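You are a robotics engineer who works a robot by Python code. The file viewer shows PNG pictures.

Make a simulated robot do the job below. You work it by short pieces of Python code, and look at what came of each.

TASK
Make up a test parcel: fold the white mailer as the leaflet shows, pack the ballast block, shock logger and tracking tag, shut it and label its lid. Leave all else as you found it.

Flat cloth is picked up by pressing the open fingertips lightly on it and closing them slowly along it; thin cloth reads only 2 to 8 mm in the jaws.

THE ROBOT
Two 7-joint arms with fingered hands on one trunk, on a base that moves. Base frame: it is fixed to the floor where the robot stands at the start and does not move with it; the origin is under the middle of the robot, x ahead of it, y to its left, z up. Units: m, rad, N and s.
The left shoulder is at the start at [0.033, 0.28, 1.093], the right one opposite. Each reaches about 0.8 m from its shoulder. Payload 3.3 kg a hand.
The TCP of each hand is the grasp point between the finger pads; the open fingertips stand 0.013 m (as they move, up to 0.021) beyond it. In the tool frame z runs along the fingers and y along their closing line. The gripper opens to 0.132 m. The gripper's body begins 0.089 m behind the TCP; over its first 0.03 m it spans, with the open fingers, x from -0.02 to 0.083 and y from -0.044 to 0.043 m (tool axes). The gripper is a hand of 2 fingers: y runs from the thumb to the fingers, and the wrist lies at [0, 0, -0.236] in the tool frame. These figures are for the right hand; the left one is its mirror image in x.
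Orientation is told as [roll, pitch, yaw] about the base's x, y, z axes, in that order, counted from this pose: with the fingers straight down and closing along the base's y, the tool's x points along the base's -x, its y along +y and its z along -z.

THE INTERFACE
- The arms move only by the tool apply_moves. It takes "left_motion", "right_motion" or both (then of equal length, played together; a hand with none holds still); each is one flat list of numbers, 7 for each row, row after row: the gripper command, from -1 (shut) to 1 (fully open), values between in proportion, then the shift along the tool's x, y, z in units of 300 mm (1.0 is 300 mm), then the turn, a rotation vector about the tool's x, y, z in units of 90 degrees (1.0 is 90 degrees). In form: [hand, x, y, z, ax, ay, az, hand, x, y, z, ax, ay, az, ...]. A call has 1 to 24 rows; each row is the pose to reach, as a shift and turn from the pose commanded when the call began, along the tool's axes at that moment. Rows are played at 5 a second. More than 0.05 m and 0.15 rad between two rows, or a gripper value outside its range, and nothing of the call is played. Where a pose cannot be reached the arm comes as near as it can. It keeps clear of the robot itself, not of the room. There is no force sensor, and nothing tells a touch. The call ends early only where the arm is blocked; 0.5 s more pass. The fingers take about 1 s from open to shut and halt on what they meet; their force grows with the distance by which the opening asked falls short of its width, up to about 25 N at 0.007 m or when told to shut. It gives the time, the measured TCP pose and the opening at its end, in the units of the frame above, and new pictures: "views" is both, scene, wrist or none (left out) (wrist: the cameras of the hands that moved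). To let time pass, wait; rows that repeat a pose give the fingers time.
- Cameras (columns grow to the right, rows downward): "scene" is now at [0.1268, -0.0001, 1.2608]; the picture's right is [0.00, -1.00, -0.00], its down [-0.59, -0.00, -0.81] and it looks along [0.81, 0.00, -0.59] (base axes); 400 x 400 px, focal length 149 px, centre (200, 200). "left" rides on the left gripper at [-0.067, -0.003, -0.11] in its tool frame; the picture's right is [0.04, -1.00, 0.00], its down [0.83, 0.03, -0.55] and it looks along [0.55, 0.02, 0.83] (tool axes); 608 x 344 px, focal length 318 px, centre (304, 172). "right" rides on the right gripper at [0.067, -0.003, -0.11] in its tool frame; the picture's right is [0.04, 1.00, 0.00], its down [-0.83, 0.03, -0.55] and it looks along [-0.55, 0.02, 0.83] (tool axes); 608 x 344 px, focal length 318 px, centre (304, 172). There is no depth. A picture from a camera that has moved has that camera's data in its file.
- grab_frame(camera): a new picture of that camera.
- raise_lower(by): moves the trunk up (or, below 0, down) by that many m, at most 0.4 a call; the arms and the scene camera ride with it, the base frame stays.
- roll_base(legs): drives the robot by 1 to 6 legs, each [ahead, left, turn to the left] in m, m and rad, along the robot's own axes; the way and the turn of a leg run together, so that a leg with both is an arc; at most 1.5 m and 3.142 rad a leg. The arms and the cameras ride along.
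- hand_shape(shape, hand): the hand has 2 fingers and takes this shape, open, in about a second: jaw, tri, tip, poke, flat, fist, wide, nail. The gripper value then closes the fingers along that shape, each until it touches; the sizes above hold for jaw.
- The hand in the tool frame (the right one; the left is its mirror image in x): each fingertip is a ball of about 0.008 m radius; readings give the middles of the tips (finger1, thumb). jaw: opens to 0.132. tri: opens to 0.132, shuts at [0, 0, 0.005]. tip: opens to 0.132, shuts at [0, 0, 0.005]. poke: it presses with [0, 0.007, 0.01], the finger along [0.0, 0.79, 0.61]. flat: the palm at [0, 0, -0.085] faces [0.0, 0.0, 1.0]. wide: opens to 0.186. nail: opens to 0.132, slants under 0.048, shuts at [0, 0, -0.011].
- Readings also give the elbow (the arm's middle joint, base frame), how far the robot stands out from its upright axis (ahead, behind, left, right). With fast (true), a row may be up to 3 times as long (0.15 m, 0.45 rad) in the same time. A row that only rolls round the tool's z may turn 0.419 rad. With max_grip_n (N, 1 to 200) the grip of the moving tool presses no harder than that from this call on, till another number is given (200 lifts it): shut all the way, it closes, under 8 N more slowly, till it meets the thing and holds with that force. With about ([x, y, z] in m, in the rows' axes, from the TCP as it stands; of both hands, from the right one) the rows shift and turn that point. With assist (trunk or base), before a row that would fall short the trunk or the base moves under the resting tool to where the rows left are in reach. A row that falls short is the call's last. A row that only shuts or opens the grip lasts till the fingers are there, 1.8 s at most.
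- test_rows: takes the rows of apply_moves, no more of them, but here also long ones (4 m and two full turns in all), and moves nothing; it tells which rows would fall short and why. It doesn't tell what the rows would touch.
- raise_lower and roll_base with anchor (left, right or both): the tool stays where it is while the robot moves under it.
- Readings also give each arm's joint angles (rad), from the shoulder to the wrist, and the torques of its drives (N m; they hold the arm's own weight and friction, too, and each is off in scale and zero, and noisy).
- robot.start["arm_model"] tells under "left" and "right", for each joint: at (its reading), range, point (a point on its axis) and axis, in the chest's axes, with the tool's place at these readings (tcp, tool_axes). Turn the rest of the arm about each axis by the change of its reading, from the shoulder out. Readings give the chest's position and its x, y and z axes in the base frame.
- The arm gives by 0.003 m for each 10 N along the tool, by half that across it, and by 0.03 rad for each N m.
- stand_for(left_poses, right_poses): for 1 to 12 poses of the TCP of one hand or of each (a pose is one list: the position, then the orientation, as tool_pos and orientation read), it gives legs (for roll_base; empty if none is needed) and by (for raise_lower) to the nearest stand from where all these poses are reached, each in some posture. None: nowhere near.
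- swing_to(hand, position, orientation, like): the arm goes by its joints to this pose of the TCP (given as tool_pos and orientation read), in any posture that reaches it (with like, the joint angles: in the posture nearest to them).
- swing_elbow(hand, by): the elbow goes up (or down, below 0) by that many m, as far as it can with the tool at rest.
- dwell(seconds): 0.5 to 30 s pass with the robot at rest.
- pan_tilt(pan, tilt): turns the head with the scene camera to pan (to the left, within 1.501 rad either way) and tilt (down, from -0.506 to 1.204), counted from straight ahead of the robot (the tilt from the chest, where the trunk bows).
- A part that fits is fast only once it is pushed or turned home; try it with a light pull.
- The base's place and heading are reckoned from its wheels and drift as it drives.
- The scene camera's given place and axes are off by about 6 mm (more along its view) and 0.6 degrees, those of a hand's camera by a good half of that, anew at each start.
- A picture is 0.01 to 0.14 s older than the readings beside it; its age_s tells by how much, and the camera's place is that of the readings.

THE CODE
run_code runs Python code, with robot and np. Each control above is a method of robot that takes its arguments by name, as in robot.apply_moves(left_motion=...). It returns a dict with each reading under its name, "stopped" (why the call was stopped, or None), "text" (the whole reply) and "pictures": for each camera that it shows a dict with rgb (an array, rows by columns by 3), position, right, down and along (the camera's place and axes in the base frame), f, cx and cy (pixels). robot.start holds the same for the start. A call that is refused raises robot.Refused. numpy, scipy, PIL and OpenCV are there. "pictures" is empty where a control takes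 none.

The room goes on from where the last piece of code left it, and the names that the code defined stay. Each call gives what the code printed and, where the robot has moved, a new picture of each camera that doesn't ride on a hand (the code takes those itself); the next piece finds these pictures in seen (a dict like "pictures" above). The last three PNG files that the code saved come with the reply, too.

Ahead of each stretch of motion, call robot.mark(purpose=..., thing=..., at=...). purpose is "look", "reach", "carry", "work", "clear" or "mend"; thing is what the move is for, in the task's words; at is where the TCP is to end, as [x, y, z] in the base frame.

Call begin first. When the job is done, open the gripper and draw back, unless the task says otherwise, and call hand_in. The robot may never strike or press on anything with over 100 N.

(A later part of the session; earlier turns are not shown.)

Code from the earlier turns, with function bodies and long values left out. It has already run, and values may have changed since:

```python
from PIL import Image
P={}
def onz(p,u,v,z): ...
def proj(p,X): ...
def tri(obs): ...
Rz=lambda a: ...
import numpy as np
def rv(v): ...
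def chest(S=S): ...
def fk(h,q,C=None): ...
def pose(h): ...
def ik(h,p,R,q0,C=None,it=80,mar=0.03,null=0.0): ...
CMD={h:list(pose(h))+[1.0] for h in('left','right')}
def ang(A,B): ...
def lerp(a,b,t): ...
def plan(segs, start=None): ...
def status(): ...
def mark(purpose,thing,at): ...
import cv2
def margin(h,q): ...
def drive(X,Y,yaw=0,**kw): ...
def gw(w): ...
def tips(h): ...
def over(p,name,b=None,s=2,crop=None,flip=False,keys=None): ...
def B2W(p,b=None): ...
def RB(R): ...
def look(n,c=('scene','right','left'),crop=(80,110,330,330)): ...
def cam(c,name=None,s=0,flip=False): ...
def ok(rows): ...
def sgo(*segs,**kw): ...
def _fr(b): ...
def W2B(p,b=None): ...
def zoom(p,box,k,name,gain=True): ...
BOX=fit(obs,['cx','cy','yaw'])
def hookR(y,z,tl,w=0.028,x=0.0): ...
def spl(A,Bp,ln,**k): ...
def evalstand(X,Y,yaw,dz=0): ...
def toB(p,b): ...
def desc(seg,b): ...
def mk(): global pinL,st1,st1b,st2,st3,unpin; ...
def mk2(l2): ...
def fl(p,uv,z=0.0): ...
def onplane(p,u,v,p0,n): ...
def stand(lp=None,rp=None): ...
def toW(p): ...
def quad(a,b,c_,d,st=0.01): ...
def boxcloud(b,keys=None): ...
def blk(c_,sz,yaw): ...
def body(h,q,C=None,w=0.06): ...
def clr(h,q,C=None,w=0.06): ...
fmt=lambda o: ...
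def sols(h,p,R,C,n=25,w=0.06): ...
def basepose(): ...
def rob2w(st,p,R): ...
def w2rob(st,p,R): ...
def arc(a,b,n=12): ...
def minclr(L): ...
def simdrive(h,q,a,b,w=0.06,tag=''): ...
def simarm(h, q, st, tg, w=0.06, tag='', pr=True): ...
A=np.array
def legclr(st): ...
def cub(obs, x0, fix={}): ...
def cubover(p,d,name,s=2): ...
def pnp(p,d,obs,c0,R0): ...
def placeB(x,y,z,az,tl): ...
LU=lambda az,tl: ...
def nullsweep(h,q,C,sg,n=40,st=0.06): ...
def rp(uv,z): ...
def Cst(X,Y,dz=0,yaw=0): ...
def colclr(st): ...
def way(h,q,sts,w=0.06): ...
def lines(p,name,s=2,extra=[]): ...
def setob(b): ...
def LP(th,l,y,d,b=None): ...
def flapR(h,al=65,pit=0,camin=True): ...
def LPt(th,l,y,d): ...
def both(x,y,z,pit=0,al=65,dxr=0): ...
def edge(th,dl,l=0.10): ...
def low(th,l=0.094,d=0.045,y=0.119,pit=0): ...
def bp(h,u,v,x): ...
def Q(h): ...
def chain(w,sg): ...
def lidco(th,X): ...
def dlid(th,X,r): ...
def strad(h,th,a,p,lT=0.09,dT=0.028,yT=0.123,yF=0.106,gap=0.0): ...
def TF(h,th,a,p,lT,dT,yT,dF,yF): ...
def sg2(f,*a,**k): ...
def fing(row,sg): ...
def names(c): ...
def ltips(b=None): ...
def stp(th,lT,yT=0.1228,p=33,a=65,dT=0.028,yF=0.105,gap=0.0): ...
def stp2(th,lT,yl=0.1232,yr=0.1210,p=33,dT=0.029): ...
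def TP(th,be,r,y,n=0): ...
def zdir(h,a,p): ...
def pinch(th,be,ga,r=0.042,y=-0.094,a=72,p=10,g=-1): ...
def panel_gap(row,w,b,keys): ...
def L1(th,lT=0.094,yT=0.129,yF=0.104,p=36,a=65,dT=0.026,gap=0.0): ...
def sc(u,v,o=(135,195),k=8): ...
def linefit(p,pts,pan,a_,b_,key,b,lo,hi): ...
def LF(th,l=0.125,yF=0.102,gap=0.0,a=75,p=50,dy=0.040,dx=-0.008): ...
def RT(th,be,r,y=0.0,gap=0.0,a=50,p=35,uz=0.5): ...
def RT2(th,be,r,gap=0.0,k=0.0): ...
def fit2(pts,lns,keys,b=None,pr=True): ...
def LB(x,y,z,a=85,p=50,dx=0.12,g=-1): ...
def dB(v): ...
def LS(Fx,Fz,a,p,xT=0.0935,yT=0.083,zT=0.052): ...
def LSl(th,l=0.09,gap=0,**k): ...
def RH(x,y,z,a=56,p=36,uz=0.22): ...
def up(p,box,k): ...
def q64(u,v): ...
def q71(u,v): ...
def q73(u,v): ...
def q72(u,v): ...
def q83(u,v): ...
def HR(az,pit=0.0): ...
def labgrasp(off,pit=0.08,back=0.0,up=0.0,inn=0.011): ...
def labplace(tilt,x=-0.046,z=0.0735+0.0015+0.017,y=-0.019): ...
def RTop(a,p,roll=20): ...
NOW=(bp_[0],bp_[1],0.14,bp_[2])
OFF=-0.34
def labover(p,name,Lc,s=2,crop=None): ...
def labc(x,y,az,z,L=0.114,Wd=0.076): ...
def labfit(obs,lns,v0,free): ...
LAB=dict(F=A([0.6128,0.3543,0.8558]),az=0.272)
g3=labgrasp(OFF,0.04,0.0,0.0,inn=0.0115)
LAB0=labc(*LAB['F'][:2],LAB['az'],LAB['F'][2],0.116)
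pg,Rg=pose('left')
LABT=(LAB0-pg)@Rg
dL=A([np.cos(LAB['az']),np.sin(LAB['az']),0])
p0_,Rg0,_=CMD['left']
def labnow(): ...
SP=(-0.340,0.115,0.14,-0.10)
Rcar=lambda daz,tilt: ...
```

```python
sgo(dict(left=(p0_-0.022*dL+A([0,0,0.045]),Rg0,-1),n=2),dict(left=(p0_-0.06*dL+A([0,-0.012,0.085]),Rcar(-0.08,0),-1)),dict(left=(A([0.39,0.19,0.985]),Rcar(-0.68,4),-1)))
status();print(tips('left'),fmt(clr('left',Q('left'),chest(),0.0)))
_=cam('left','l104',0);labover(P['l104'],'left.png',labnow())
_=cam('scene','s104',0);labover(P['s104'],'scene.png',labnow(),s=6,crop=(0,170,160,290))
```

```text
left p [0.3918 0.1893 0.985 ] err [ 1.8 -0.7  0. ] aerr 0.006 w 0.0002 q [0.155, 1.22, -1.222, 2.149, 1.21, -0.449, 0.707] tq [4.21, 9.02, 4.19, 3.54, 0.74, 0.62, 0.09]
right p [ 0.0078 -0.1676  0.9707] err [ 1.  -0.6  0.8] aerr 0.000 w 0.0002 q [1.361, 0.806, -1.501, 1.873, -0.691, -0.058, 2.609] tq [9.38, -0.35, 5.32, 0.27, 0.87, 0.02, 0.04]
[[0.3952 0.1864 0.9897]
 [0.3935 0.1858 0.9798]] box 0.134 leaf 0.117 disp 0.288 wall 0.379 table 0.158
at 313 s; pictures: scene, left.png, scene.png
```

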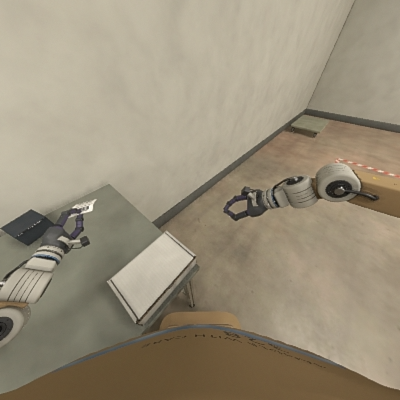

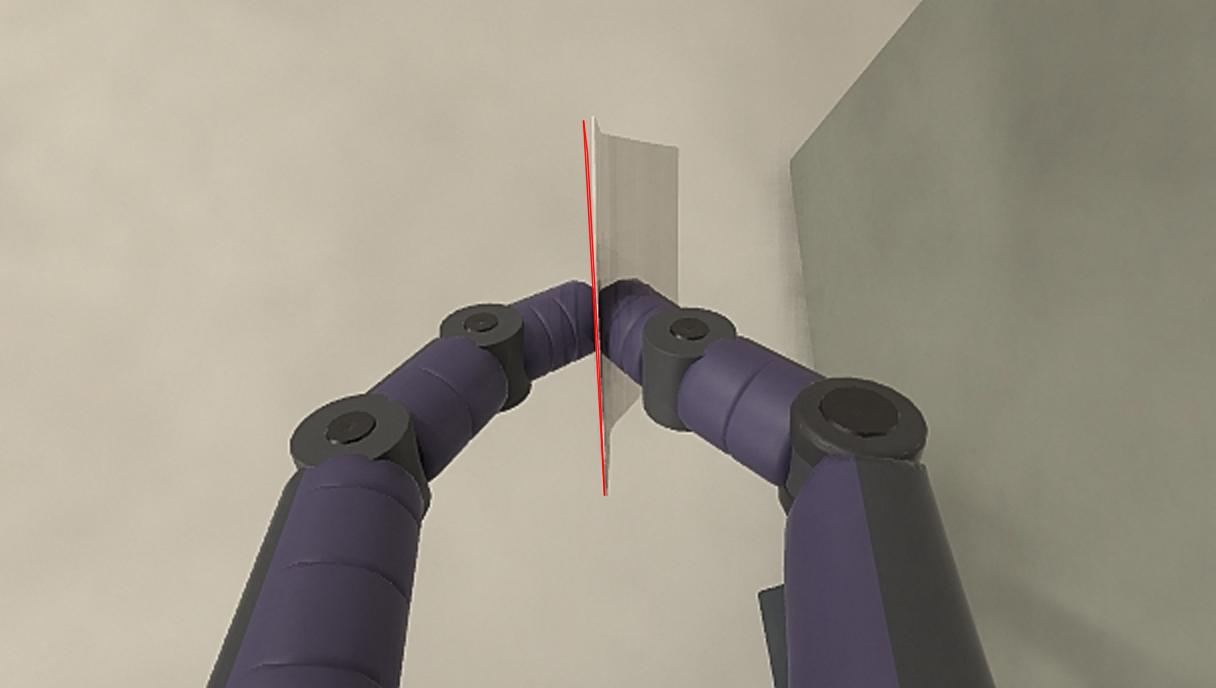

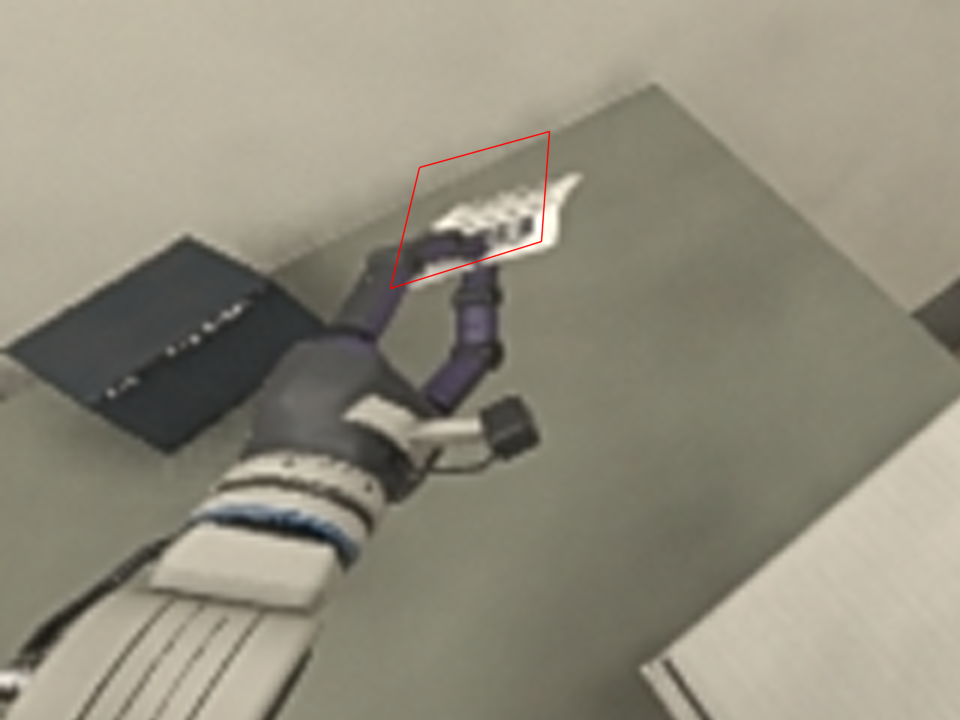

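```python
ZL=0.0735+0.0015
def Lplace(tilt,x,h,y=-0.019,dyaw=0.0):
    R=Rz(BOX['yaw']+dyaw)@rv([0,np.radians(tilt),0])@Rz(-LAB['az'])@Rg0
    pin=(LABT[0]+LABT[1])/2+0.0115*(LABT[3]-LABT[0])/0.116
    return (B2W([x,y,ZL+h])-R@pin,R,-1)
for t,x,h in((20,-0.028,0.06),(26,-0.038,0.04),(32,-0.043,0.022),(36,-0.043,0.018)):
    print(t,h,panel_gap(Lplace(t,x,h),0,BOX,['lid','f']))
pc,Rc_=CMD['left'][:2]
for SP in((-0.34,0.115,0.14,-0.10),(-0.37,0.10,0.14,-0.15),(-0.35,0.04,0.14,-0.1),(-0.34,0.10,0.14,-0.3),(-0.36,0.12,0.14,-0.3),(-0.33,0.05,0.14,-0.25)):
    q=Q('left');M=[];E=[]
    for st in arc(NOW,SP,8):
        q,e=ik('left',pc,Rc_,q,Cst(*st));M.append(round(float(margin('left',q)),2));E.append(e)
    print(SP,M[-3:],round(max(E),4),fmt(way('right',Q('right'),[NOW,SP],0)))
    q=simarm('left',q,SP,[Lplace(20,-0.028,0.09)[:2],Lplace(32,-0.043,0.022)[:2]],w=0,tag='   L')
    qr=simarm('right',Q('right'),SP,[(B2W([x,y,0.087]),RB(RTop(60,42))) for x,y in((0.048,-0.019),(0.05,0.012),(-0.05,0.012),(-0.05,-0.05))],w=0,tag='   R')
```

```text
20 0.06 {'Flid': 0.0575, 'Ff': 0.08, 'Tlid': 0.0268, 'Tf': 0.0272}
26 0.04 {'Flid': 0.0372, 'Ff': 0.0589, 'Tlid': 0.0159, 'Tf': 0.0151}
32 0.022 {'Flid': 0.0188, 'Ff': 0.044, 'Tlid': 0.0043, 'Tf': 0.0036}
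36 0.018 {'Flid': 0.0145, 'Ff': 0.0422, 'Tlid': 0.0012, 'Tf': 0.0026}
(-0.34, 0.115, 0.14, -0.1) [1.1, 0.92, 0.48] 0.0002 box 0.106 leaf 0.625 disp 0.626 wall 0.652 table 1.000 leg 0.043 col 0.087
   L rows 11 err 0.000 mar 0.03 box 0.007 leaf 0.235 disp 0.319 wall 0.414 table 0.147 q [ 0.31  0.16 -1.44  1.95  1.28 -0.95  0.04] elb [-0.2   0.4   0.96]
   R rows 11 err 0.000 mar 0.59 box 0.000 leaf 0.449 disp 0.498 wall 0.605 table 0.128 q [ 1.1   0.54 -1.64  1.86 -0.44 -0.41  2.5 ] elb [-0.13 -0.31  1.11]
(-0.37, 0.1, 0.14, -0.15) [1.13, 0.83, 0.24] 0.0064 box 0.119 leaf 0.674 disp 0.678 wall 0.692 table 1.000 leg 0.043 col 0.087
   L rows 11 err 0.000 mar 0.04 box 0.007 leaf 0.240 disp 0.324 wall 0.418 table 0.147 q [ 0.4   0.28 -1.44  1.97  1.21 -1.01  0.21] elb [-0.19  0.41  0.97]
   R rows 12 err 0.000 mar 0.37 box 0.000 leaf 0.449 disp 0.498 wall 0.605 table 0.128 q [ 1.14  0.39 -1.62  1.65 -0.48 -0.31  2.49] elb [-0.15 -0.3   1.11]
(-0.35, 0.04, 0.14, -0.1) [1.18, 0.87, 0.17] 0.0016 box 0.141 leaf 0.698 disp 0.678 wall 0.662 table 1.000 leg 0.043 col 0.087
   L rows 11 err 0.000 mar 0.12 box 0.007 leaf 0.236 disp 0.320 wall 0.415 table 0.147 q [ 0.37  0.48 -1.47  2.13  1.14 -0.97  0.28] elb [-0.19  0.42  0.98]
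   R rows 13 err 0.000 mar 0.32 box 0.000 leaf 0.449 disp 0.498 wall 0.605 table 0.128 q [ 1.12  0.29 -1.65  1.69 -0.46 -0.48  2.57] elb [-0.11 -0.32  1.1 ]
(-0.34, 0.1, 0.14, -0.3) [1.02, 1.2, 1.07] 0.0002 box 0.158 leaf 0.731 disp 0.715 wall 0.698 table 1.000 leg 0.043 col 0.087
   L rows 11 err 0.000 mar 0.03 box 0.007 leaf 0.234 disp 0.319 wall 0.414 table 0.147 q [ 0.02  0.19 -1.19  2.14  1.38 -0.77 -0.23] elb [-0.21  0.39  0.94]
   R rows 13 err 0.000 mar 0.20 box 0.000 leaf 0.449 disp 0.498 wall 0.605 table 0.128 q [ 1.15  0.25 -1.65  1.6  -0.51 -0.27  2.46] elb [-0.16 -0.3   1.11]
(-0.36, 0.12, 0.14, -0.3) [1.1, 1.17, 0.91] 0.0002 box 0.144 leaf 0.720 disp 0.719 wall 0.718 table 1.000 leg 0.043 col 0.087
   L rows 11 err 0.000 mar 0.04 box 0.007 leaf 0.234 disp 0.319 wall 0.413 table 0.147 q [ 0.11  0.16 -1.19  2.05  1.35 -0.83 -0.17] elb [-0.21  0.39  0.95]
   R rows 13 err 0.000 mar 0.17 box 0.000 leaf 0.449 disp 0.498 wall 0.605 table 0.128 q [ 1.16  0.27 -1.62  1.52 -0.53 -0.18  2.42] elb [-0.19 -0.28  1.11]
(-0.33, 0.05, 0.14, -0.25) [1.04, 1.22, 1.04] 0.0002 box 0.181 leaf 0.751 disp 0.718 wall 0.675 table 1.000 leg 0.043 col 0.087
   L rows 11 err 0.000 mar 0.03 box 0.007 leaf 0.235 disp 0.319 wall 0.414 table 0.147 q [ 0.04  0.38 -1.28  2.26  1.38 -0.79 -0.14] elb [-0.2   0.39  0.96]
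   R rows 14 err 0.000 mar 0.16 box 0.000 leaf 0.449 disp 0.498 wall 0.605 table 0.128 q [ 1.13  0.18 -1.67  1.63 -0.49 -0.4   2.52] elb [-0.13 -0.31  1.1 ]
at 313 s; pictures: none, as the robot has not moved
```

```python
from scipy.optimize import minimize
NS=10;LL=0.116;S0=0.020
def shape(tilt,kap,end=None):
    # strip: rigid first S0, then NS links; returns points (along,down) from the near edge; end=(along,down) of far edge from pinch, or (None,down)
    ds=(LL-S0)/NS;t0=np.radians(tilt)
    def pts(a): 
        an=np.r_[t0,a];ln=np.r_[S0,np.full(NS,ds)];X=np.r_[[[0,0]],np.cumsum(np.c_[ln*np.cos(an),ln*np.sin(an)],0)];return X-0.0115*A([np.cos(t0),np.sin(t0)])
    def E(a):
        X=pts(a);mid=(X[1:-1,1]+X[2:,1])/2;e=0.5*kap*np.sum(np.diff(np.r_[t0,a])**2)/ds-ds*mid.sum()
        if end is not None: e+=3e2*np.sum(np.maximum(X[:,1]-end,0)**2)
        return e*1e3
    return pts(minimize(E,np.full(NS,t0*0.7),method='BFGS').x)
def lab3(X,R,p):
    ax=R@(LABT[3]-LABT[0]);ax/=np.linalg.norm(ax);hz=ax*[1,1,0];hz/=np.linalg.norm(hz);n=A([-hz[1],hz[0],0])
    pin=p+R@((LABT[0]+LABT[1])/2+0.0115*(LABT[3]-LABT[0])/0.116)
    C_=pin+np.outer(X[:,0],hz)-np.outer(X[:,1],[0,0,1]);return np.r_[C_-0.038*n,(C_+0.038*n)[::-1]]
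pg,Rg=pose('left')
for kap in (2.5e-4,3.5e-4,4.5e-4,6e-4):
    X=shape(4.3,kap);print(kap,np.round(X[-1],4),np.round(proj(P['l104'],lab3(X,Rg,pg)[NS+1])*2))
```

```text
0.00025 [0.0903 0.0491] [711. 144.]
0.00035 [0.0955 0.0398] [682. 146.]
0.00045 [0.0982 0.0338] [663. 148.]
0.0006 [0.1003 0.0279] [646. 149.]
at 313 s; pictures: none, as the robot has not moved
```

```python
KAP=3.6e-4
for t in (20,26,30): X=shape(t,KAP);print('free',t,np.round(X[-1],4),np.round(np.degrees(np.arctan2(*(X[-1]-X[-2])[::-1])),1))
lay=[]
for t,h in((26,0.066),(26,0.055),(27,0.044),(29,0.033),(32,0.023)):
    X=shape(t,KAP,h);lay.append((t,0.058-X[-1,0],h));print(t,h,np.round(X[-1],4),'end angle',np.round(np.degrees(np.arctan2(*(X[-1]-X[-2])[::-1])),1),'heights',np.round(h-X[::2,1],3))
for SP in((-0.34,0.115,0.14,-0.10),(-0.36,0.11,0.14,-0.12),(-0.345,0.08,0.14,-0.10)):
    q=Q('left');M=[];E=[]
    for st in arc(NOW,SP,8):
        q,e=ik('left',pc,Rc_,q,Cst(*st));M.append(round(float(margin('left',q)),2));E.append(e)
    print(SP,M[-3:],round(max(E),4))
    q=simarm('left',q,SP,[(A([0.2,0.13,0.985]),Rcar(-0.5,24)),Lplace(28,-0.015,0.095)[:2]],w=0,tag='   L')
    q=simarm('left',q,SP,[Lplace(*x)[:2] for x in lay],w=0,tag='   L')
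    for s_ in sols('left',*Lplace(*lay[1])[:2],Cst(*SP),n=10,w=0)[:4]: print('      ',round(s_[1],2),np.round(s_[2],2),np.round(fk('left',s_[2],Cst(*SP))[2][3],2))
```

```text
free 20 [0.0844 0.0605] 41.5
free 26 [0.0789 0.0676] 46.0
free 30 [0.075 0.072] 49.0
26 0.066 [0.0803 0.066 ] end angle 44.2 heights [0.071 0.057 0.046 0.033 0.02  0.007]
26 0.055 [0.0887 0.055 ] end angle 32.2 heights [0.06  0.047 0.037 0.026 0.015 0.005]
27 0.044 [0.0946 0.0441] end angle 20.8 heights [0.049 0.036 0.027 0.018 0.01  0.003]
29 0.033 [0.0984 0.0331] end angle 9.6 heights [0.039 0.024 0.017 0.01  0.005 0.002]
32 0.023 [0.1001 0.0231] end angle 0.1 heights [ 0.029  0.014  0.007  0.003  0.    -0.   ]
(-0.34, 0.115, 0.14, -0.1) [1.1, 0.92, 0.48] 0.0002
   L rows 9 err 0.000 mar 0.03 box 0.076 leaf 0.238 disp 0.324 wall 0.415 table 0.173 q [ 1.51  0.   -2.54  2.09  1.21 -1.6   1.42] elb [-0.    0.35  1.19]
   L rows 5 err 0.000 mar 0.03 box 0.008 leaf 0.386 disp 0.587 wall 0.694 table 0.148 q [ 1.36  0.08 -2.43  2.01  0.54 -1.51  1.96] elb [-0.01  0.37  1.15]
       0.39 [ 1.22  0.16 -1.93  2.03 -0.83 -1.62  2.8 ] [-0.02  0.38  1.12]
       0.38 [-0.03 -0.02 -1.01  2.02  0.96 -0.73 -0.28] [-0.29  0.36  0.94]
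       0.41 [ 1.3   0.15 -2.06  2.05 -0.54 -1.6   2.64] [-0.01  0.38  1.14]
       0.19 [ 1.45  0.06 -2.38  2.06  0.19 -1.59  2.26] [-0.    0.36  1.18]
(-0.36, 0.11, 0.14, -0.12) [1.1, 0.84, 0.2] 0.0053
   L rows 9 err 0.000 mar 0.11 box 0.076 leaf 0.242 disp 0.327 wall 0.418 table 0.175 q [ 1.44  0.11 -2.45  2.06  1.29 -1.53  1.22] elb [-0.02  0.37  1.17]
   L rows 5 err 0.000 mar 0.03 box 0.008 leaf 0.393 disp 0.587 wall 0.694 table 0.148 q [ 1.35  0.16 -2.39  2.    0.54 -1.46  1.91] elb [-0.02  0.38  1.15]
       0.44 [ 1.26  0.17 -1.93  2.   -1.   -1.57  2.97] [-0.03  0.38  1.13]
       0.37 [ 0.17  0.11 -1.16  1.99  1.09 -0.83 -0.11] [-0.25  0.39  0.95]
       0.37 [-0.05 -0.04 -0.9   2.01  0.85 -0.74 -0.25] [-0.31  0.35  0.94]
       0.04 [ 0.51  0.21 -1.59  1.96  1.42 -0.98  0.08] [-0.16  0.4   0.98]
(-0.345, 0.08, 0.14, -0.1) [1.15, 0.92, 0.4] 0.0002
   L rows 9 err 0.000 mar 0.03 box 0.075 leaf 0.238 disp 0.324 wall 0.415 table 0.173 q [ 0.34  0.15 -1.27  2.17  1.44 -1.03 -0.35] elb [-0.19  0.36  0.96]
   L rows 5 err 0.000 mar 0.19 box 0.008 leaf 0.461 disp 0.587 wall 0.694 table 0.148 q [ 0.28  0.28 -1.37  2.05  1.19 -0.95  0.09] elb [-0.21  0.4   0.96]
       0.26 [ 1.47  0.16 -2.3   2.13 -0.33 -1.59  2.68] [-0.01  0.35  1.18]
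       0.41 [ 0.09  0.19 -1.13  2.1   1.06 -0.82 -0.13] [-0.26  0.38  0.95]
at 313 s; pictures: none, as the robot has not moved
```

```python
import io,contextlib
def simq(h,q,st,tg):
    Cc=Cst(*st);p,R=fk(h,q,Cc)[:2];cur=[p,R,0];M=9;E=0
    for p1,R1 in tg:
        n=max(1,int(np.ceil(np.linalg.norm(p1-cur[0])/0.04)),int(np.ceil(ang(R1,cur[1])/0.14)))
        for i in range(1,n+1):
            pp,RR,_=lerp(cur,[A(p1),R1,0],i/n);q,e=ik(h,pp,RR,q,Cc);E=max(E,e);M=min(M,margin(h,q))
        cur=[A(p1),R1,0]
    return q,E,M
out=[]
for anc,daz in((None,0),((0.31,0.11,0.985),-0.95),((0.25,0.06,0.985),-1.05)):
    if anc is None: q1=Q('left');T_=(pc,Rc_);M0=9
    else:
        T_=(A(anc),Rcar(daz,12));q1,E0,M0=simq('left',Q('left'),NOW,[T_]);print(anc,E0,M0,np.round(q1,2),np.round(fk('left',q1,Cst(*NOW))[2][5],2))
    for X in(-0.34,-0.37,-0.40):
        for Y in(0.02,0.06,0.10):
            for yaw in(-0.1,0.05,0.2):
                st=(X,Y,0.14,yaw);q=q1;E=0;M=M0
                for s_ in arc(NOW,st,6)[1:]:
                    q,e=ik('left',*T_,q,Cst(*s_));E=max(E,e);M=min(M,margin('left',q))
                if E>1e-3 or q[3]<0.5: continue
                q2,E2,M2=simq('left',q,st,[Lplace(26,-0.015,0.095)[:2]]+[Lplace(*x)[:2] for x in lay[::2]])
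                q3,E3,M3=simq('right',Q('right'),st,[(B2W([x,y,0.087]),RB(RTop(55,42))) for x,y in((0.05,0.012),(-0.05,-0.05))])
                out.append((round(float(min(M2,M3)),2),anc,st,round(float(M),2),round(float(M2),2),round(float(M3),2),round(max(E2,E3),4),np.round(q2,2)))
for t in sorted(out,key=lambda t:-t[0])[:14]: print(t)
print([t for t in sorted(out,key=lambda t:-t[0]) if t[1] is None][:3])
```

```text
(0.31, 0.11, 0.985) 8.420296689103468e-05 0.2279990035617372 [ 0.32  1.2  -1.23  2.29  0.83 -0.57  0.79] [0.19 0.31 1.04]
(0.25, 0.06, 0.985) 5.5722305986853456e-05 0.20350358436664484 [ 0.36  1.   -1.26  2.31  0.82 -0.64  0.59] [0.15 0.27 1.04]
(0.48, (0.25, 0.06, 0.985), (-0.37, 0.06, 0.14, 0.05), 0.2, 0.48, 0.59, np.float64(0.0002), array([ 0.7 ,  0.4 , -1.64,  1.94,  0.65, -1.06,  0.88]))
(0.39, (0.25, 0.06, 0.985), (-0.37, 0.02, 0.14, 0.05), 0.2, 0.39, 0.45, np.float64(0.0002), array([ 0.61,  0.54, -1.5 ,  2.02,  0.53, -0.99,  0.89]))
(0.37, (0.25, 0.06, 0.985), (-0.4, 0.1, 0.14, -0.1), 0.2, 0.37, 0.38, np.float64(0.0002), array([ 0.79,  0.37, -1.73,  1.88,  0.81, -1.15,  0.92]))
(0.31, (0.25, 0.06, 0.985), (-0.34, 0.02, 0.14, 0.05), 0.2, 0.31, 0.5, np.float64(0.0002), array([ 0.51,  0.52, -1.53,  2.1 ,  0.79, -0.99,  0.61]))
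(0.27, (0.25, 0.06, 0.985), (-0.34, 0.06, 0.14, 0.05), 0.2, 0.27, 0.55, np.float64(0.0001), array([ 0.64,  0.37, -1.72,  2.01,  0.98, -1.07,  0.59]))
(0.22, (0.25, 0.06, 0.985), (-0.4, 0.06, 0.14, -0.1), 0.2, 0.44, 0.22, np.float64(0.0002), array([ 0.69,  0.51, -1.62,  1.98,  0.78, -1.08,  0.85]))
(0.18, (0.31, 0.11, 0.985), (-0.34, 0.02, 0.14, -0.1), 0.23, 0.18, 0.27, np.float64(0.0002), array([ 0.23,  0.53, -1.34,  2.2 ,  1.06, -0.92,  0.24]))
(0.18, (0.31, 0.11, 0.985), (-0.37, 0.02, 0.14, -0.1), 0.23, 0.27, 0.18, np.float64(0.0002), array([ 0.39,  0.59, -1.39,  2.13,  0.88, -0.98,  0.52]))
(0.18, (0.25, 0.06, 0.985), (-0.34, 0.02, 0.14, -0.1), 0.2, 0.18, 0.27, np.float64(0.0002), array([ 0.26,  0.53, -1.38,  2.2 ,  1.09, -0.93,  0.25]))
(0.18, (0.25, 0.06, 0.985), (-0.37, 0.02, 0.14, -0.1), 0.2, 0.27, 0.18, np.float64(0.0002), array([ 0.43,  0.6 , -1.45,  2.13,  0.91, -0.99,  0.55]))
(0.14, (0.31, 0.11, 0.985), (-0.37, 0.06, 0.14, -0.1), 0.23, 0.14, 0.34, np.float64(0.0002), array([ 0.54,  0.45, -1.59,  2.04,  1.09, -1.05,  0.47]))
(0.12, (0.25, 0.06, 0.985), (-0.34, 0.1, 0.14, 0.05), 0.2, 0.12, 0.48, np.float64(0.0001), array([ 0.78,  0.22, -1.89,  1.89,  1.06, -1.16,  0.7 ]))
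(0.12, (0.25, 0.06, 0.985), (-0.37, 0.06, 0.14, -0.1), 0.2, 0.12, 0.34, np.float64(0.0002), array([ 0.57,  0.45, -1.63,  2.04,  1.11, -1.06,  0.49]))
(0.03, None, (-0.34, 0.06, 0.14, -0.1), 0.51, 0.03, 0.42, np.float64(0.0002), array([ 0.3 ,  0.37, -1.43,  2.11,  1.23, -0.95,  0.12]))
[(0.03, None, (-0.34, 0.06, 0.14, -0.1), 0.51, 0.03, 0.42, np.float64(0.0002), array([ 0.3 ,  0.37, -1.43,  2.11,  1.23, -0.95,  0.12])), (0.03, None, (-0.34, 0.1, 0.14, -0.1), 0.5, 0.03, 0.55, np.float64(0.0001), array([ 0.27,  0.2 , -1.38,  2.  ,  1.24, -0.94,  0.02]))]
at 313 s; pictures: none, as the robot has not moved
```

```python
SP=(-0.37,0.06,0.14,0.05)
print(fmt(way('right',Q('right'),[NOW,SP],0)))
sgo(dict(left=(A([0.25,0.06,0.985]),Rcar(-1.05,12),-1)))
r=drive(SP[0],SP[1],SP[3],anchor='left')
bp_=basepose();NOW=(bp_[0],bp_[1],0.14,bp_[2]);status()
_=look(105,('scene','right'),crop=(110,150,290,300))
_=cam('left','l105',0);pg,Rg=pose('left');labover(P['l105'],'left.png',lab3(shape(12,KAP),Rg,pg))
```

```text
box 0.103 leaf 0.617 disp 0.630 wall 0.659 table 1.000 leg 0.043 col 0.087
base [-0.3636  0.0588  0.    ] 0.04999999999999993 None {}
left p [0.2517 0.0594 0.9842] err [0. 0. 0.] aerr 0.000 w 0.0002 q [1.203, 0.113, -1.388, 0.618, -0.298, 0.585, 1.058] tq [16.44, 0.33, 4.84, 2.75, 1.0, 0.3, 0.06]
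right p [ 0.0928 -0.0191  0.9697] err [0. 0. 0.] aerr 0.000 w 0.0002 q [1.361, 0.81, -1.499, 1.883, -0.689, -0.063, 2.611] tq [9.12, -0.09, 5.4, 0.35, 0.85, -0.05, 0.09]
at 323 s; pictures: scene, scene.png, right.png, left.png
```

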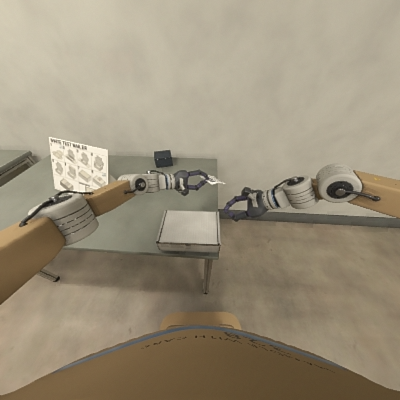

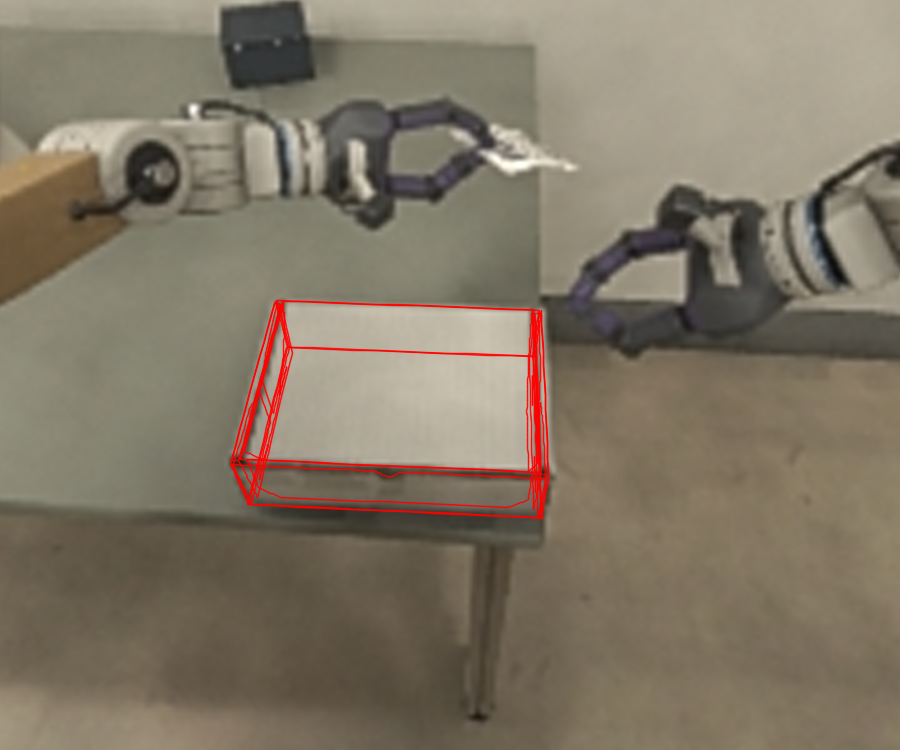

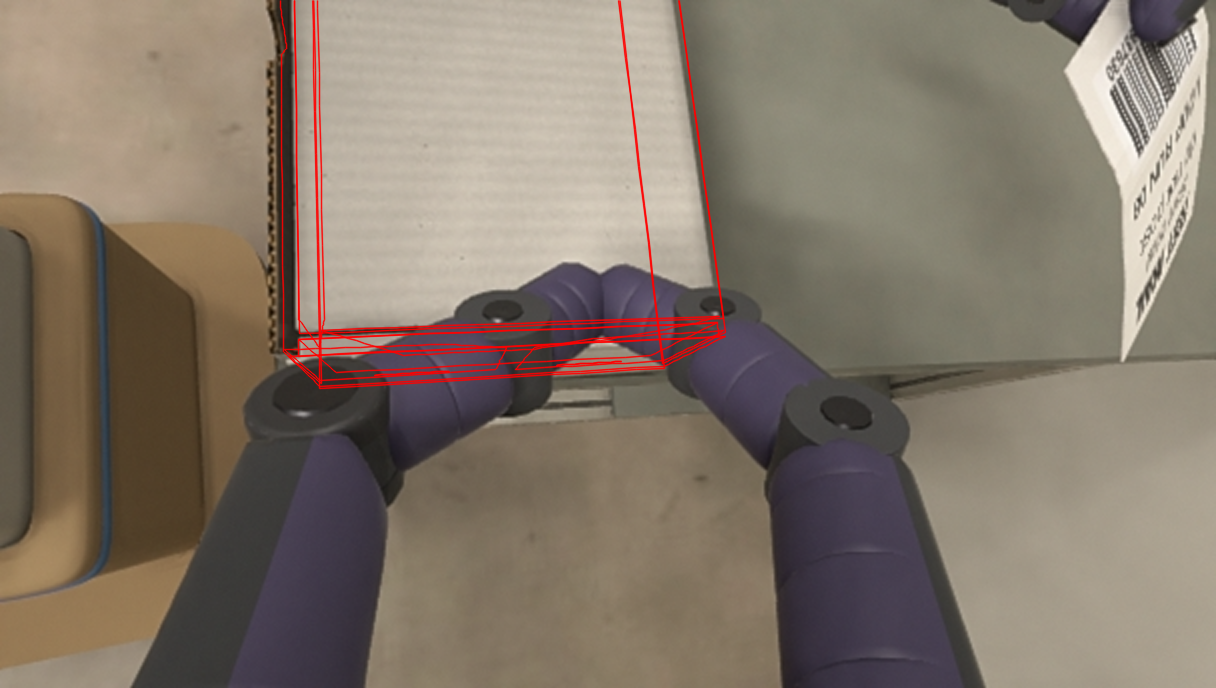

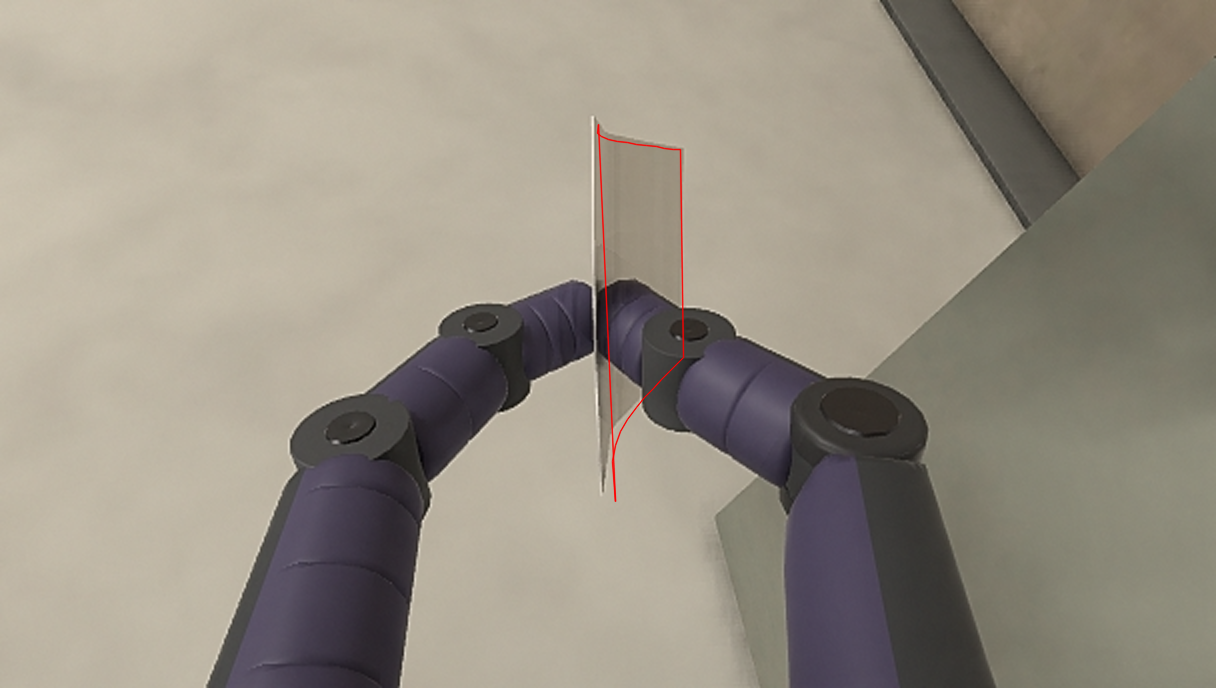

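```python
r_=P['r105']
Image.fromarray(up(r_,(120,0,380,200),5)).save('z.png')
lns=[(r_,2,'lid',(0,-0.1),(0,0.0),[(678,20),(712,265)]),(r_,2,'f',(-0.0735,-0.1),(-0.0735,-0.02),[(271,70),(274,345)]),(r_,2,'lid',(0.01,-0.1175),(0.15,-0.1175),[(305,333),(450,328)])]
b=fit2([(r_,2,'f',-0.0735,-0.0105,(271,61))],lns,['cx','cy','yaw'],dict(BOX,f=88))
BOX.update(b);setob(BOX)
preL=Lplace(26,0.058-0.0789,0.086)
obsR=(B2W([0.045,-0.108,0.165]),RB(RTop(62,42)),-1)
q=simarm('left',Q('left'),NOW,[preL[:2]],w=0,tag='L');qr=simarm('right',Q('right'),NOW,[obsR[:2]],w=0,tag='R')
def hh(ql,qr):
    a,ra,_=body('left',ql,Cst(*NOW),0);b_,rb,_=body('right',qr,Cst(*NOW),0)
    return round(float((np.linalg.norm(a[:,None]-b_[None],axis=2)-ra[:,None]-rb[None]).min()),3)
print('hands',hh(q,qr))
rows=plan([dict(left=preL,right=obsR)]);print(len(rows['left']),ok(rows))
for rl,rr in zip(rows['left'],rows['right']):
    X=lab3(shape(20,KAP),rl[1],rl[0]);print(round(float(np.linalg.norm(X-rr[0],axis=1).min()),3),round(X[:,2].min(),3),end=' | ')
```

```text
{'cx': 0.0941, 'cy': 0.1237, 'yaw': 0.0004} res [ 0.2 -2.5  0.8  0.2 -0.3 -0.4  1.4  0.8]
L rows 6 err 0.000 mar 0.47 box 0.064 leaf 0.342 disp 0.484 wall 0.546 table 0.167 q [ 0.7   0.36 -1.58  2.05  0.93 -1.11  0.51] elb [-0.18  0.42  1.02]
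R rows 2 err 0.000 mar 0.73 box 0.078 leaf 0.566 disp 0.564 wall 0.611 table 0.252 q [ 1.33  0.62 -1.52  1.66 -0.64 -0.14  2.63] elb [-0.07 -0.35  1.17]
hands 0.084
6 True
0.107 0.917 | 0.078 0.91 | 0.057 0.903 | 0.046 0.896 | 0.048 0.889 | 0.063 0.882 |
at 323 s; pictures: scene, z.png
```

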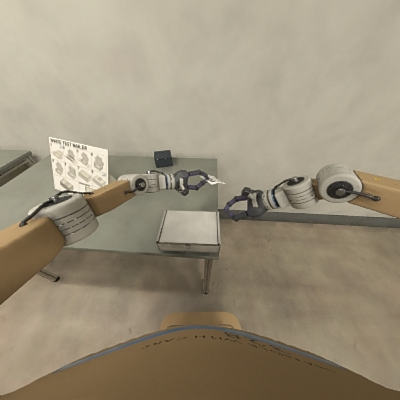

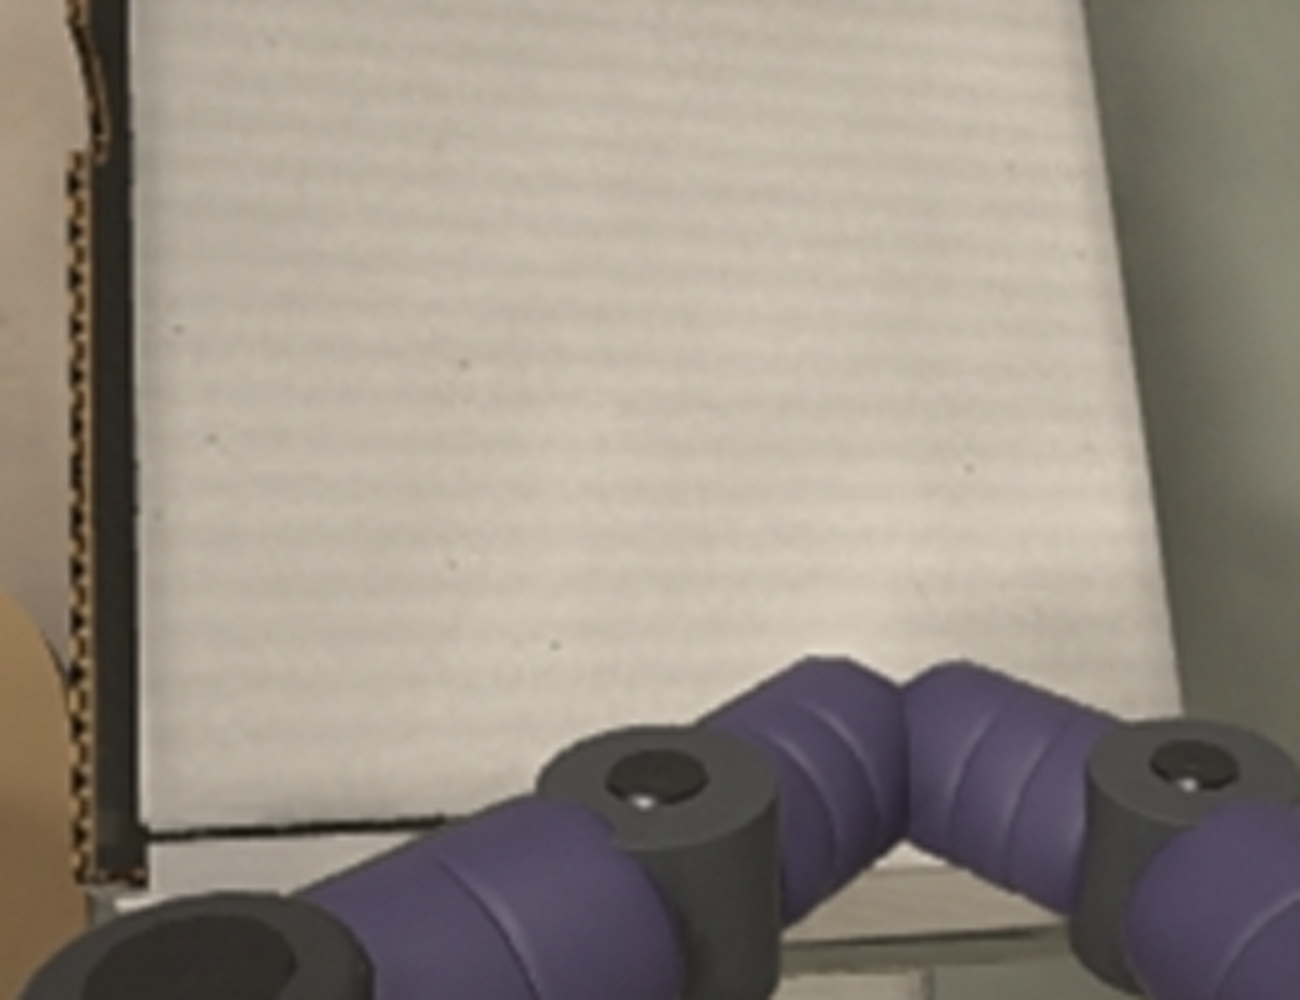

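```python
m_=lerp(list(CMD['left']),list(preL),0.55);m_=(m_[0]+A([0,0.018,0.004]),m_[1],-1)
segs=[dict(left=m_,v=0.03,w=0.12),dict(left=preL,right=obsR,v=0.025,w=0.11)]
rows=plan(segs)
for rl,rr in zip(rows['left'],rows['right']):
    X=lab3(shape(20,KAP),rl[1],rl[0]);Fc=np.r_[chain(0,1)[0],chain(0,-1)[0]]@rr[1].T+rr[0]
    print(round(float(np.linalg.norm(X[:,None]-Fc[None],axis=2).min()),3),end=' | ')
mark('carry','label',Lplace(*lay[-1])[0])
sgo(*segs);status()
pg,Rg=pose('left');X3=lab3(shape(26,KAP),Rg,pg)
def both_over(k,name,s=2,crop=None):
    over(P[k],name,s=s,keys=['lid','f']);im=np.array(Image.open(name))
    cv2.polylines(im,[np.int32(proj(P[k],X3)*s)],True,(0,0,255),1,cv2.LINE_AA)
    T_=A([B2W([x,y,ZL]) for x,y in((-0.058,-0.057),(0.058,-0.057),(0.058,0.019),(-0.058,0.019))])
    cv2.polylines(im,[np.int32(proj(P[k],T_)*s)],True,(0,160,0),1,cv2.LINE_AA)
    if crop: im=im[crop[1]*s:crop[3]*s,crop[0]*s:crop[2]*s]
    Image.fromarray(im).save(name)
for c in('right','left','scene'): cam(c,c[0]+'106',0)
both_over('r106','right.png');both_over('l106','left.png');both_over('s106','scene.png',8,(140,180,250,270))
```

```text
0.114 | 0.101 | 0.092 | 0.09 | 0.074 | 0.061 | 0.053 | 0.054 | left p [0.0667 0.1069 0.9413] err [-2.   1.2 -1.1] aerr 0.004 w 0.0002 q [0.606, 0.339, -1.492, 2.051, 0.93, -1.079, 0.41] tq [7.84, -0.7, 4.39, 4.94, 0.18, 0.67, 0.02]
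right p [0.1394 0.0147 0.9471] err [ 0.2 -1.   1.1] aerr 0.004 w 0.0002 q [1.318, 0.627, -1.504, 1.667, -0.644, -0.147, 2.613] tq [10.24, -0.35, 5.53, 0.61, 0.85, 0.01, 0.05]
at 326 s; pictures: scene, right.png, left.png, scene.png
```

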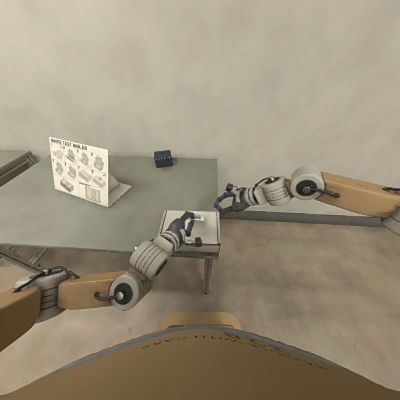

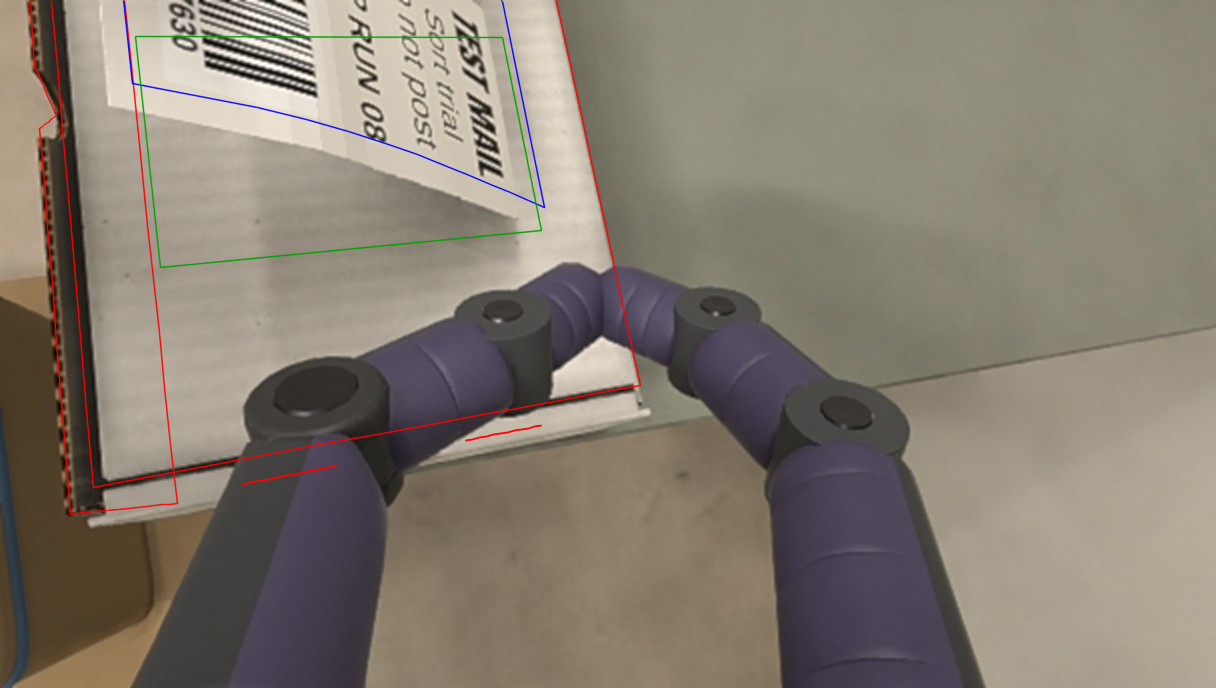

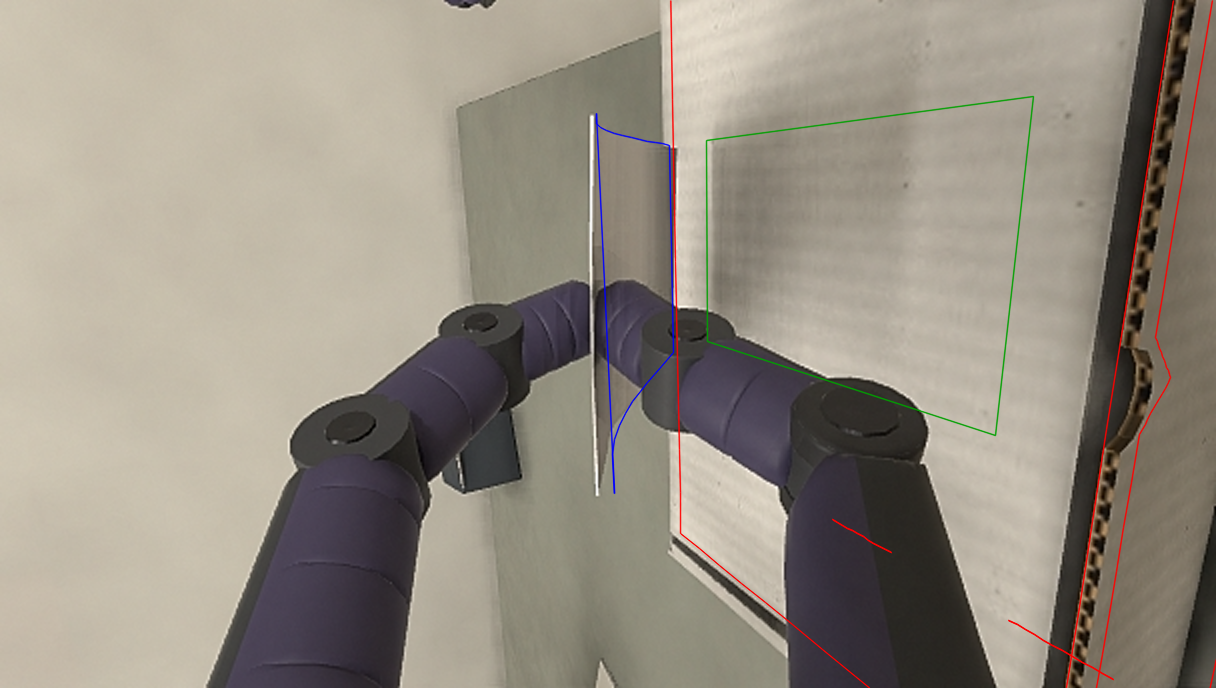

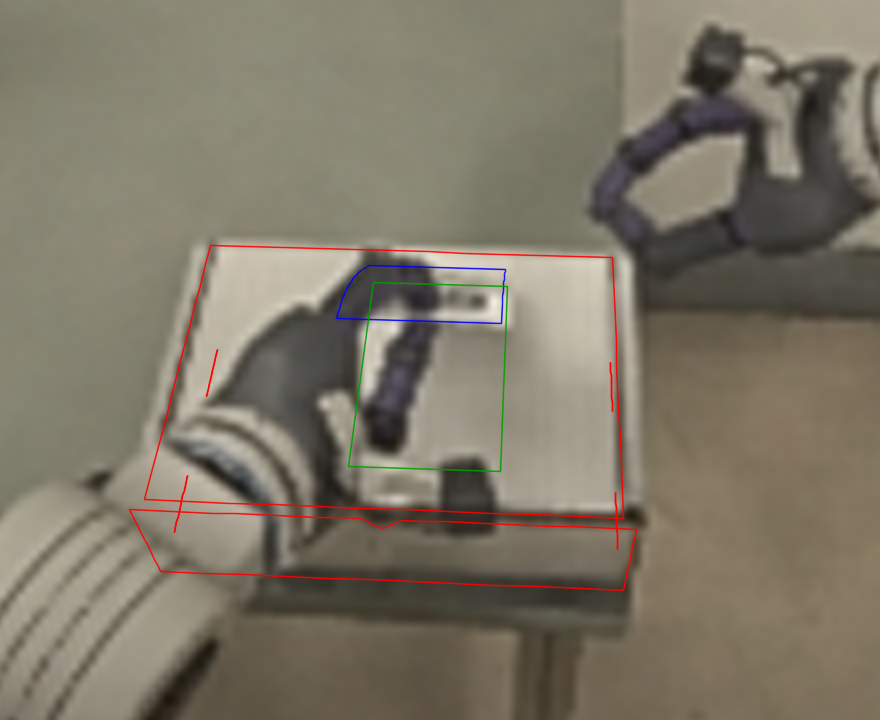

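```python
r_,l=P['r106'],P['l106']
Image.fromarray(up(r_,(0,0,340,270),4)).save('z.png')
bR=fit2([(r_,2,'f',-0.0735,-0.0105,(44,138)),(r_,2,'lid',0.0,-0.117,(636,386)),(r_,2,'f',-0.0735,-0.123,(73,514))],[(r_,2,'lid',(0,-0.1),(0,0.0),[(556,5),(607,262)]),(r_,2,'f',(-0.0735,-0.1),(-0.0735,-0.02),[(45,150),(70,490)])],['cx','cy','yaw'])
bL=fit2([(l,2,'f',-0.0735,-0.0105,(1130,348)),(l,2,'f',-0.0735,0.0105,(1113,450)),(l,2,'lid',0.0,0.117,(673,537))],[(l,2,'lid',(0,-0.1),(0,0.0),[(662,5),(664,110)]),(l,2,'f',(-0.0735,-0.06),(-0.0735,0.05),[(1183,10),(1075,680)])],['cx','cy','yaw'])
iFR,iBR=0,NS+1
for nm,uv,i in(('FR',(107,105),iFR),('BR',(530,221),iBR)):
    Xr=onz(r_,uv[0]/2,uv[1]/2,X3[i,2]);print(nm,'right cam',np.round(W2B(Xr,bR),4),'left hand model',np.round(W2B(X3[i],bL),4),'aim',np.round(W2B(X3[i]-(pg-CMD['left'][0])),4))
print(tri([(r_,53.5,52.5),(l,296,57.5)]),tri([(r_,265,110.5),(l,339,74)]),X3[iFR],X3[iBR])
```

```text
{'cx': 0.0943, 'cy': 0.1229, 'yaw': 0.0012} res [-1.6 -2.8  2.5  0.7 -0.5  1.5 -0.7 -3.2  1.4  0.1]
{'cx': 0.0982, 'cy': 0.1274, 'yaw': -0.0003} res [-0.8  0.8 -0.1 -1.   1.6 -0.1  1.5  1.6 -0.2  0.3]
FR right cam [-0.0374 -0.0591  0.1649] left hand model [-0.0372 -0.0596  0.1649] aim [-0.0312 -0.057   0.1661]
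BR right cam [ 0.0501 -0.059   0.0923] left hand model [ 0.052  -0.0593  0.0923] aim [ 0.0581 -0.0568  0.0934]
(array([0.0577, 0.0661, 0.947 ]), [array([ 0.7, -8. ]), array([ 3.6, -7.1])]) (array([0.146 , 0.0673, 0.871 ]), [array([ 0.8, -3.6]), array([ 1.7, -3.1])]) [0.0609 0.0678 0.9459] [0.1502 0.068  0.8733]
at 326 s; pictures: z.png
```

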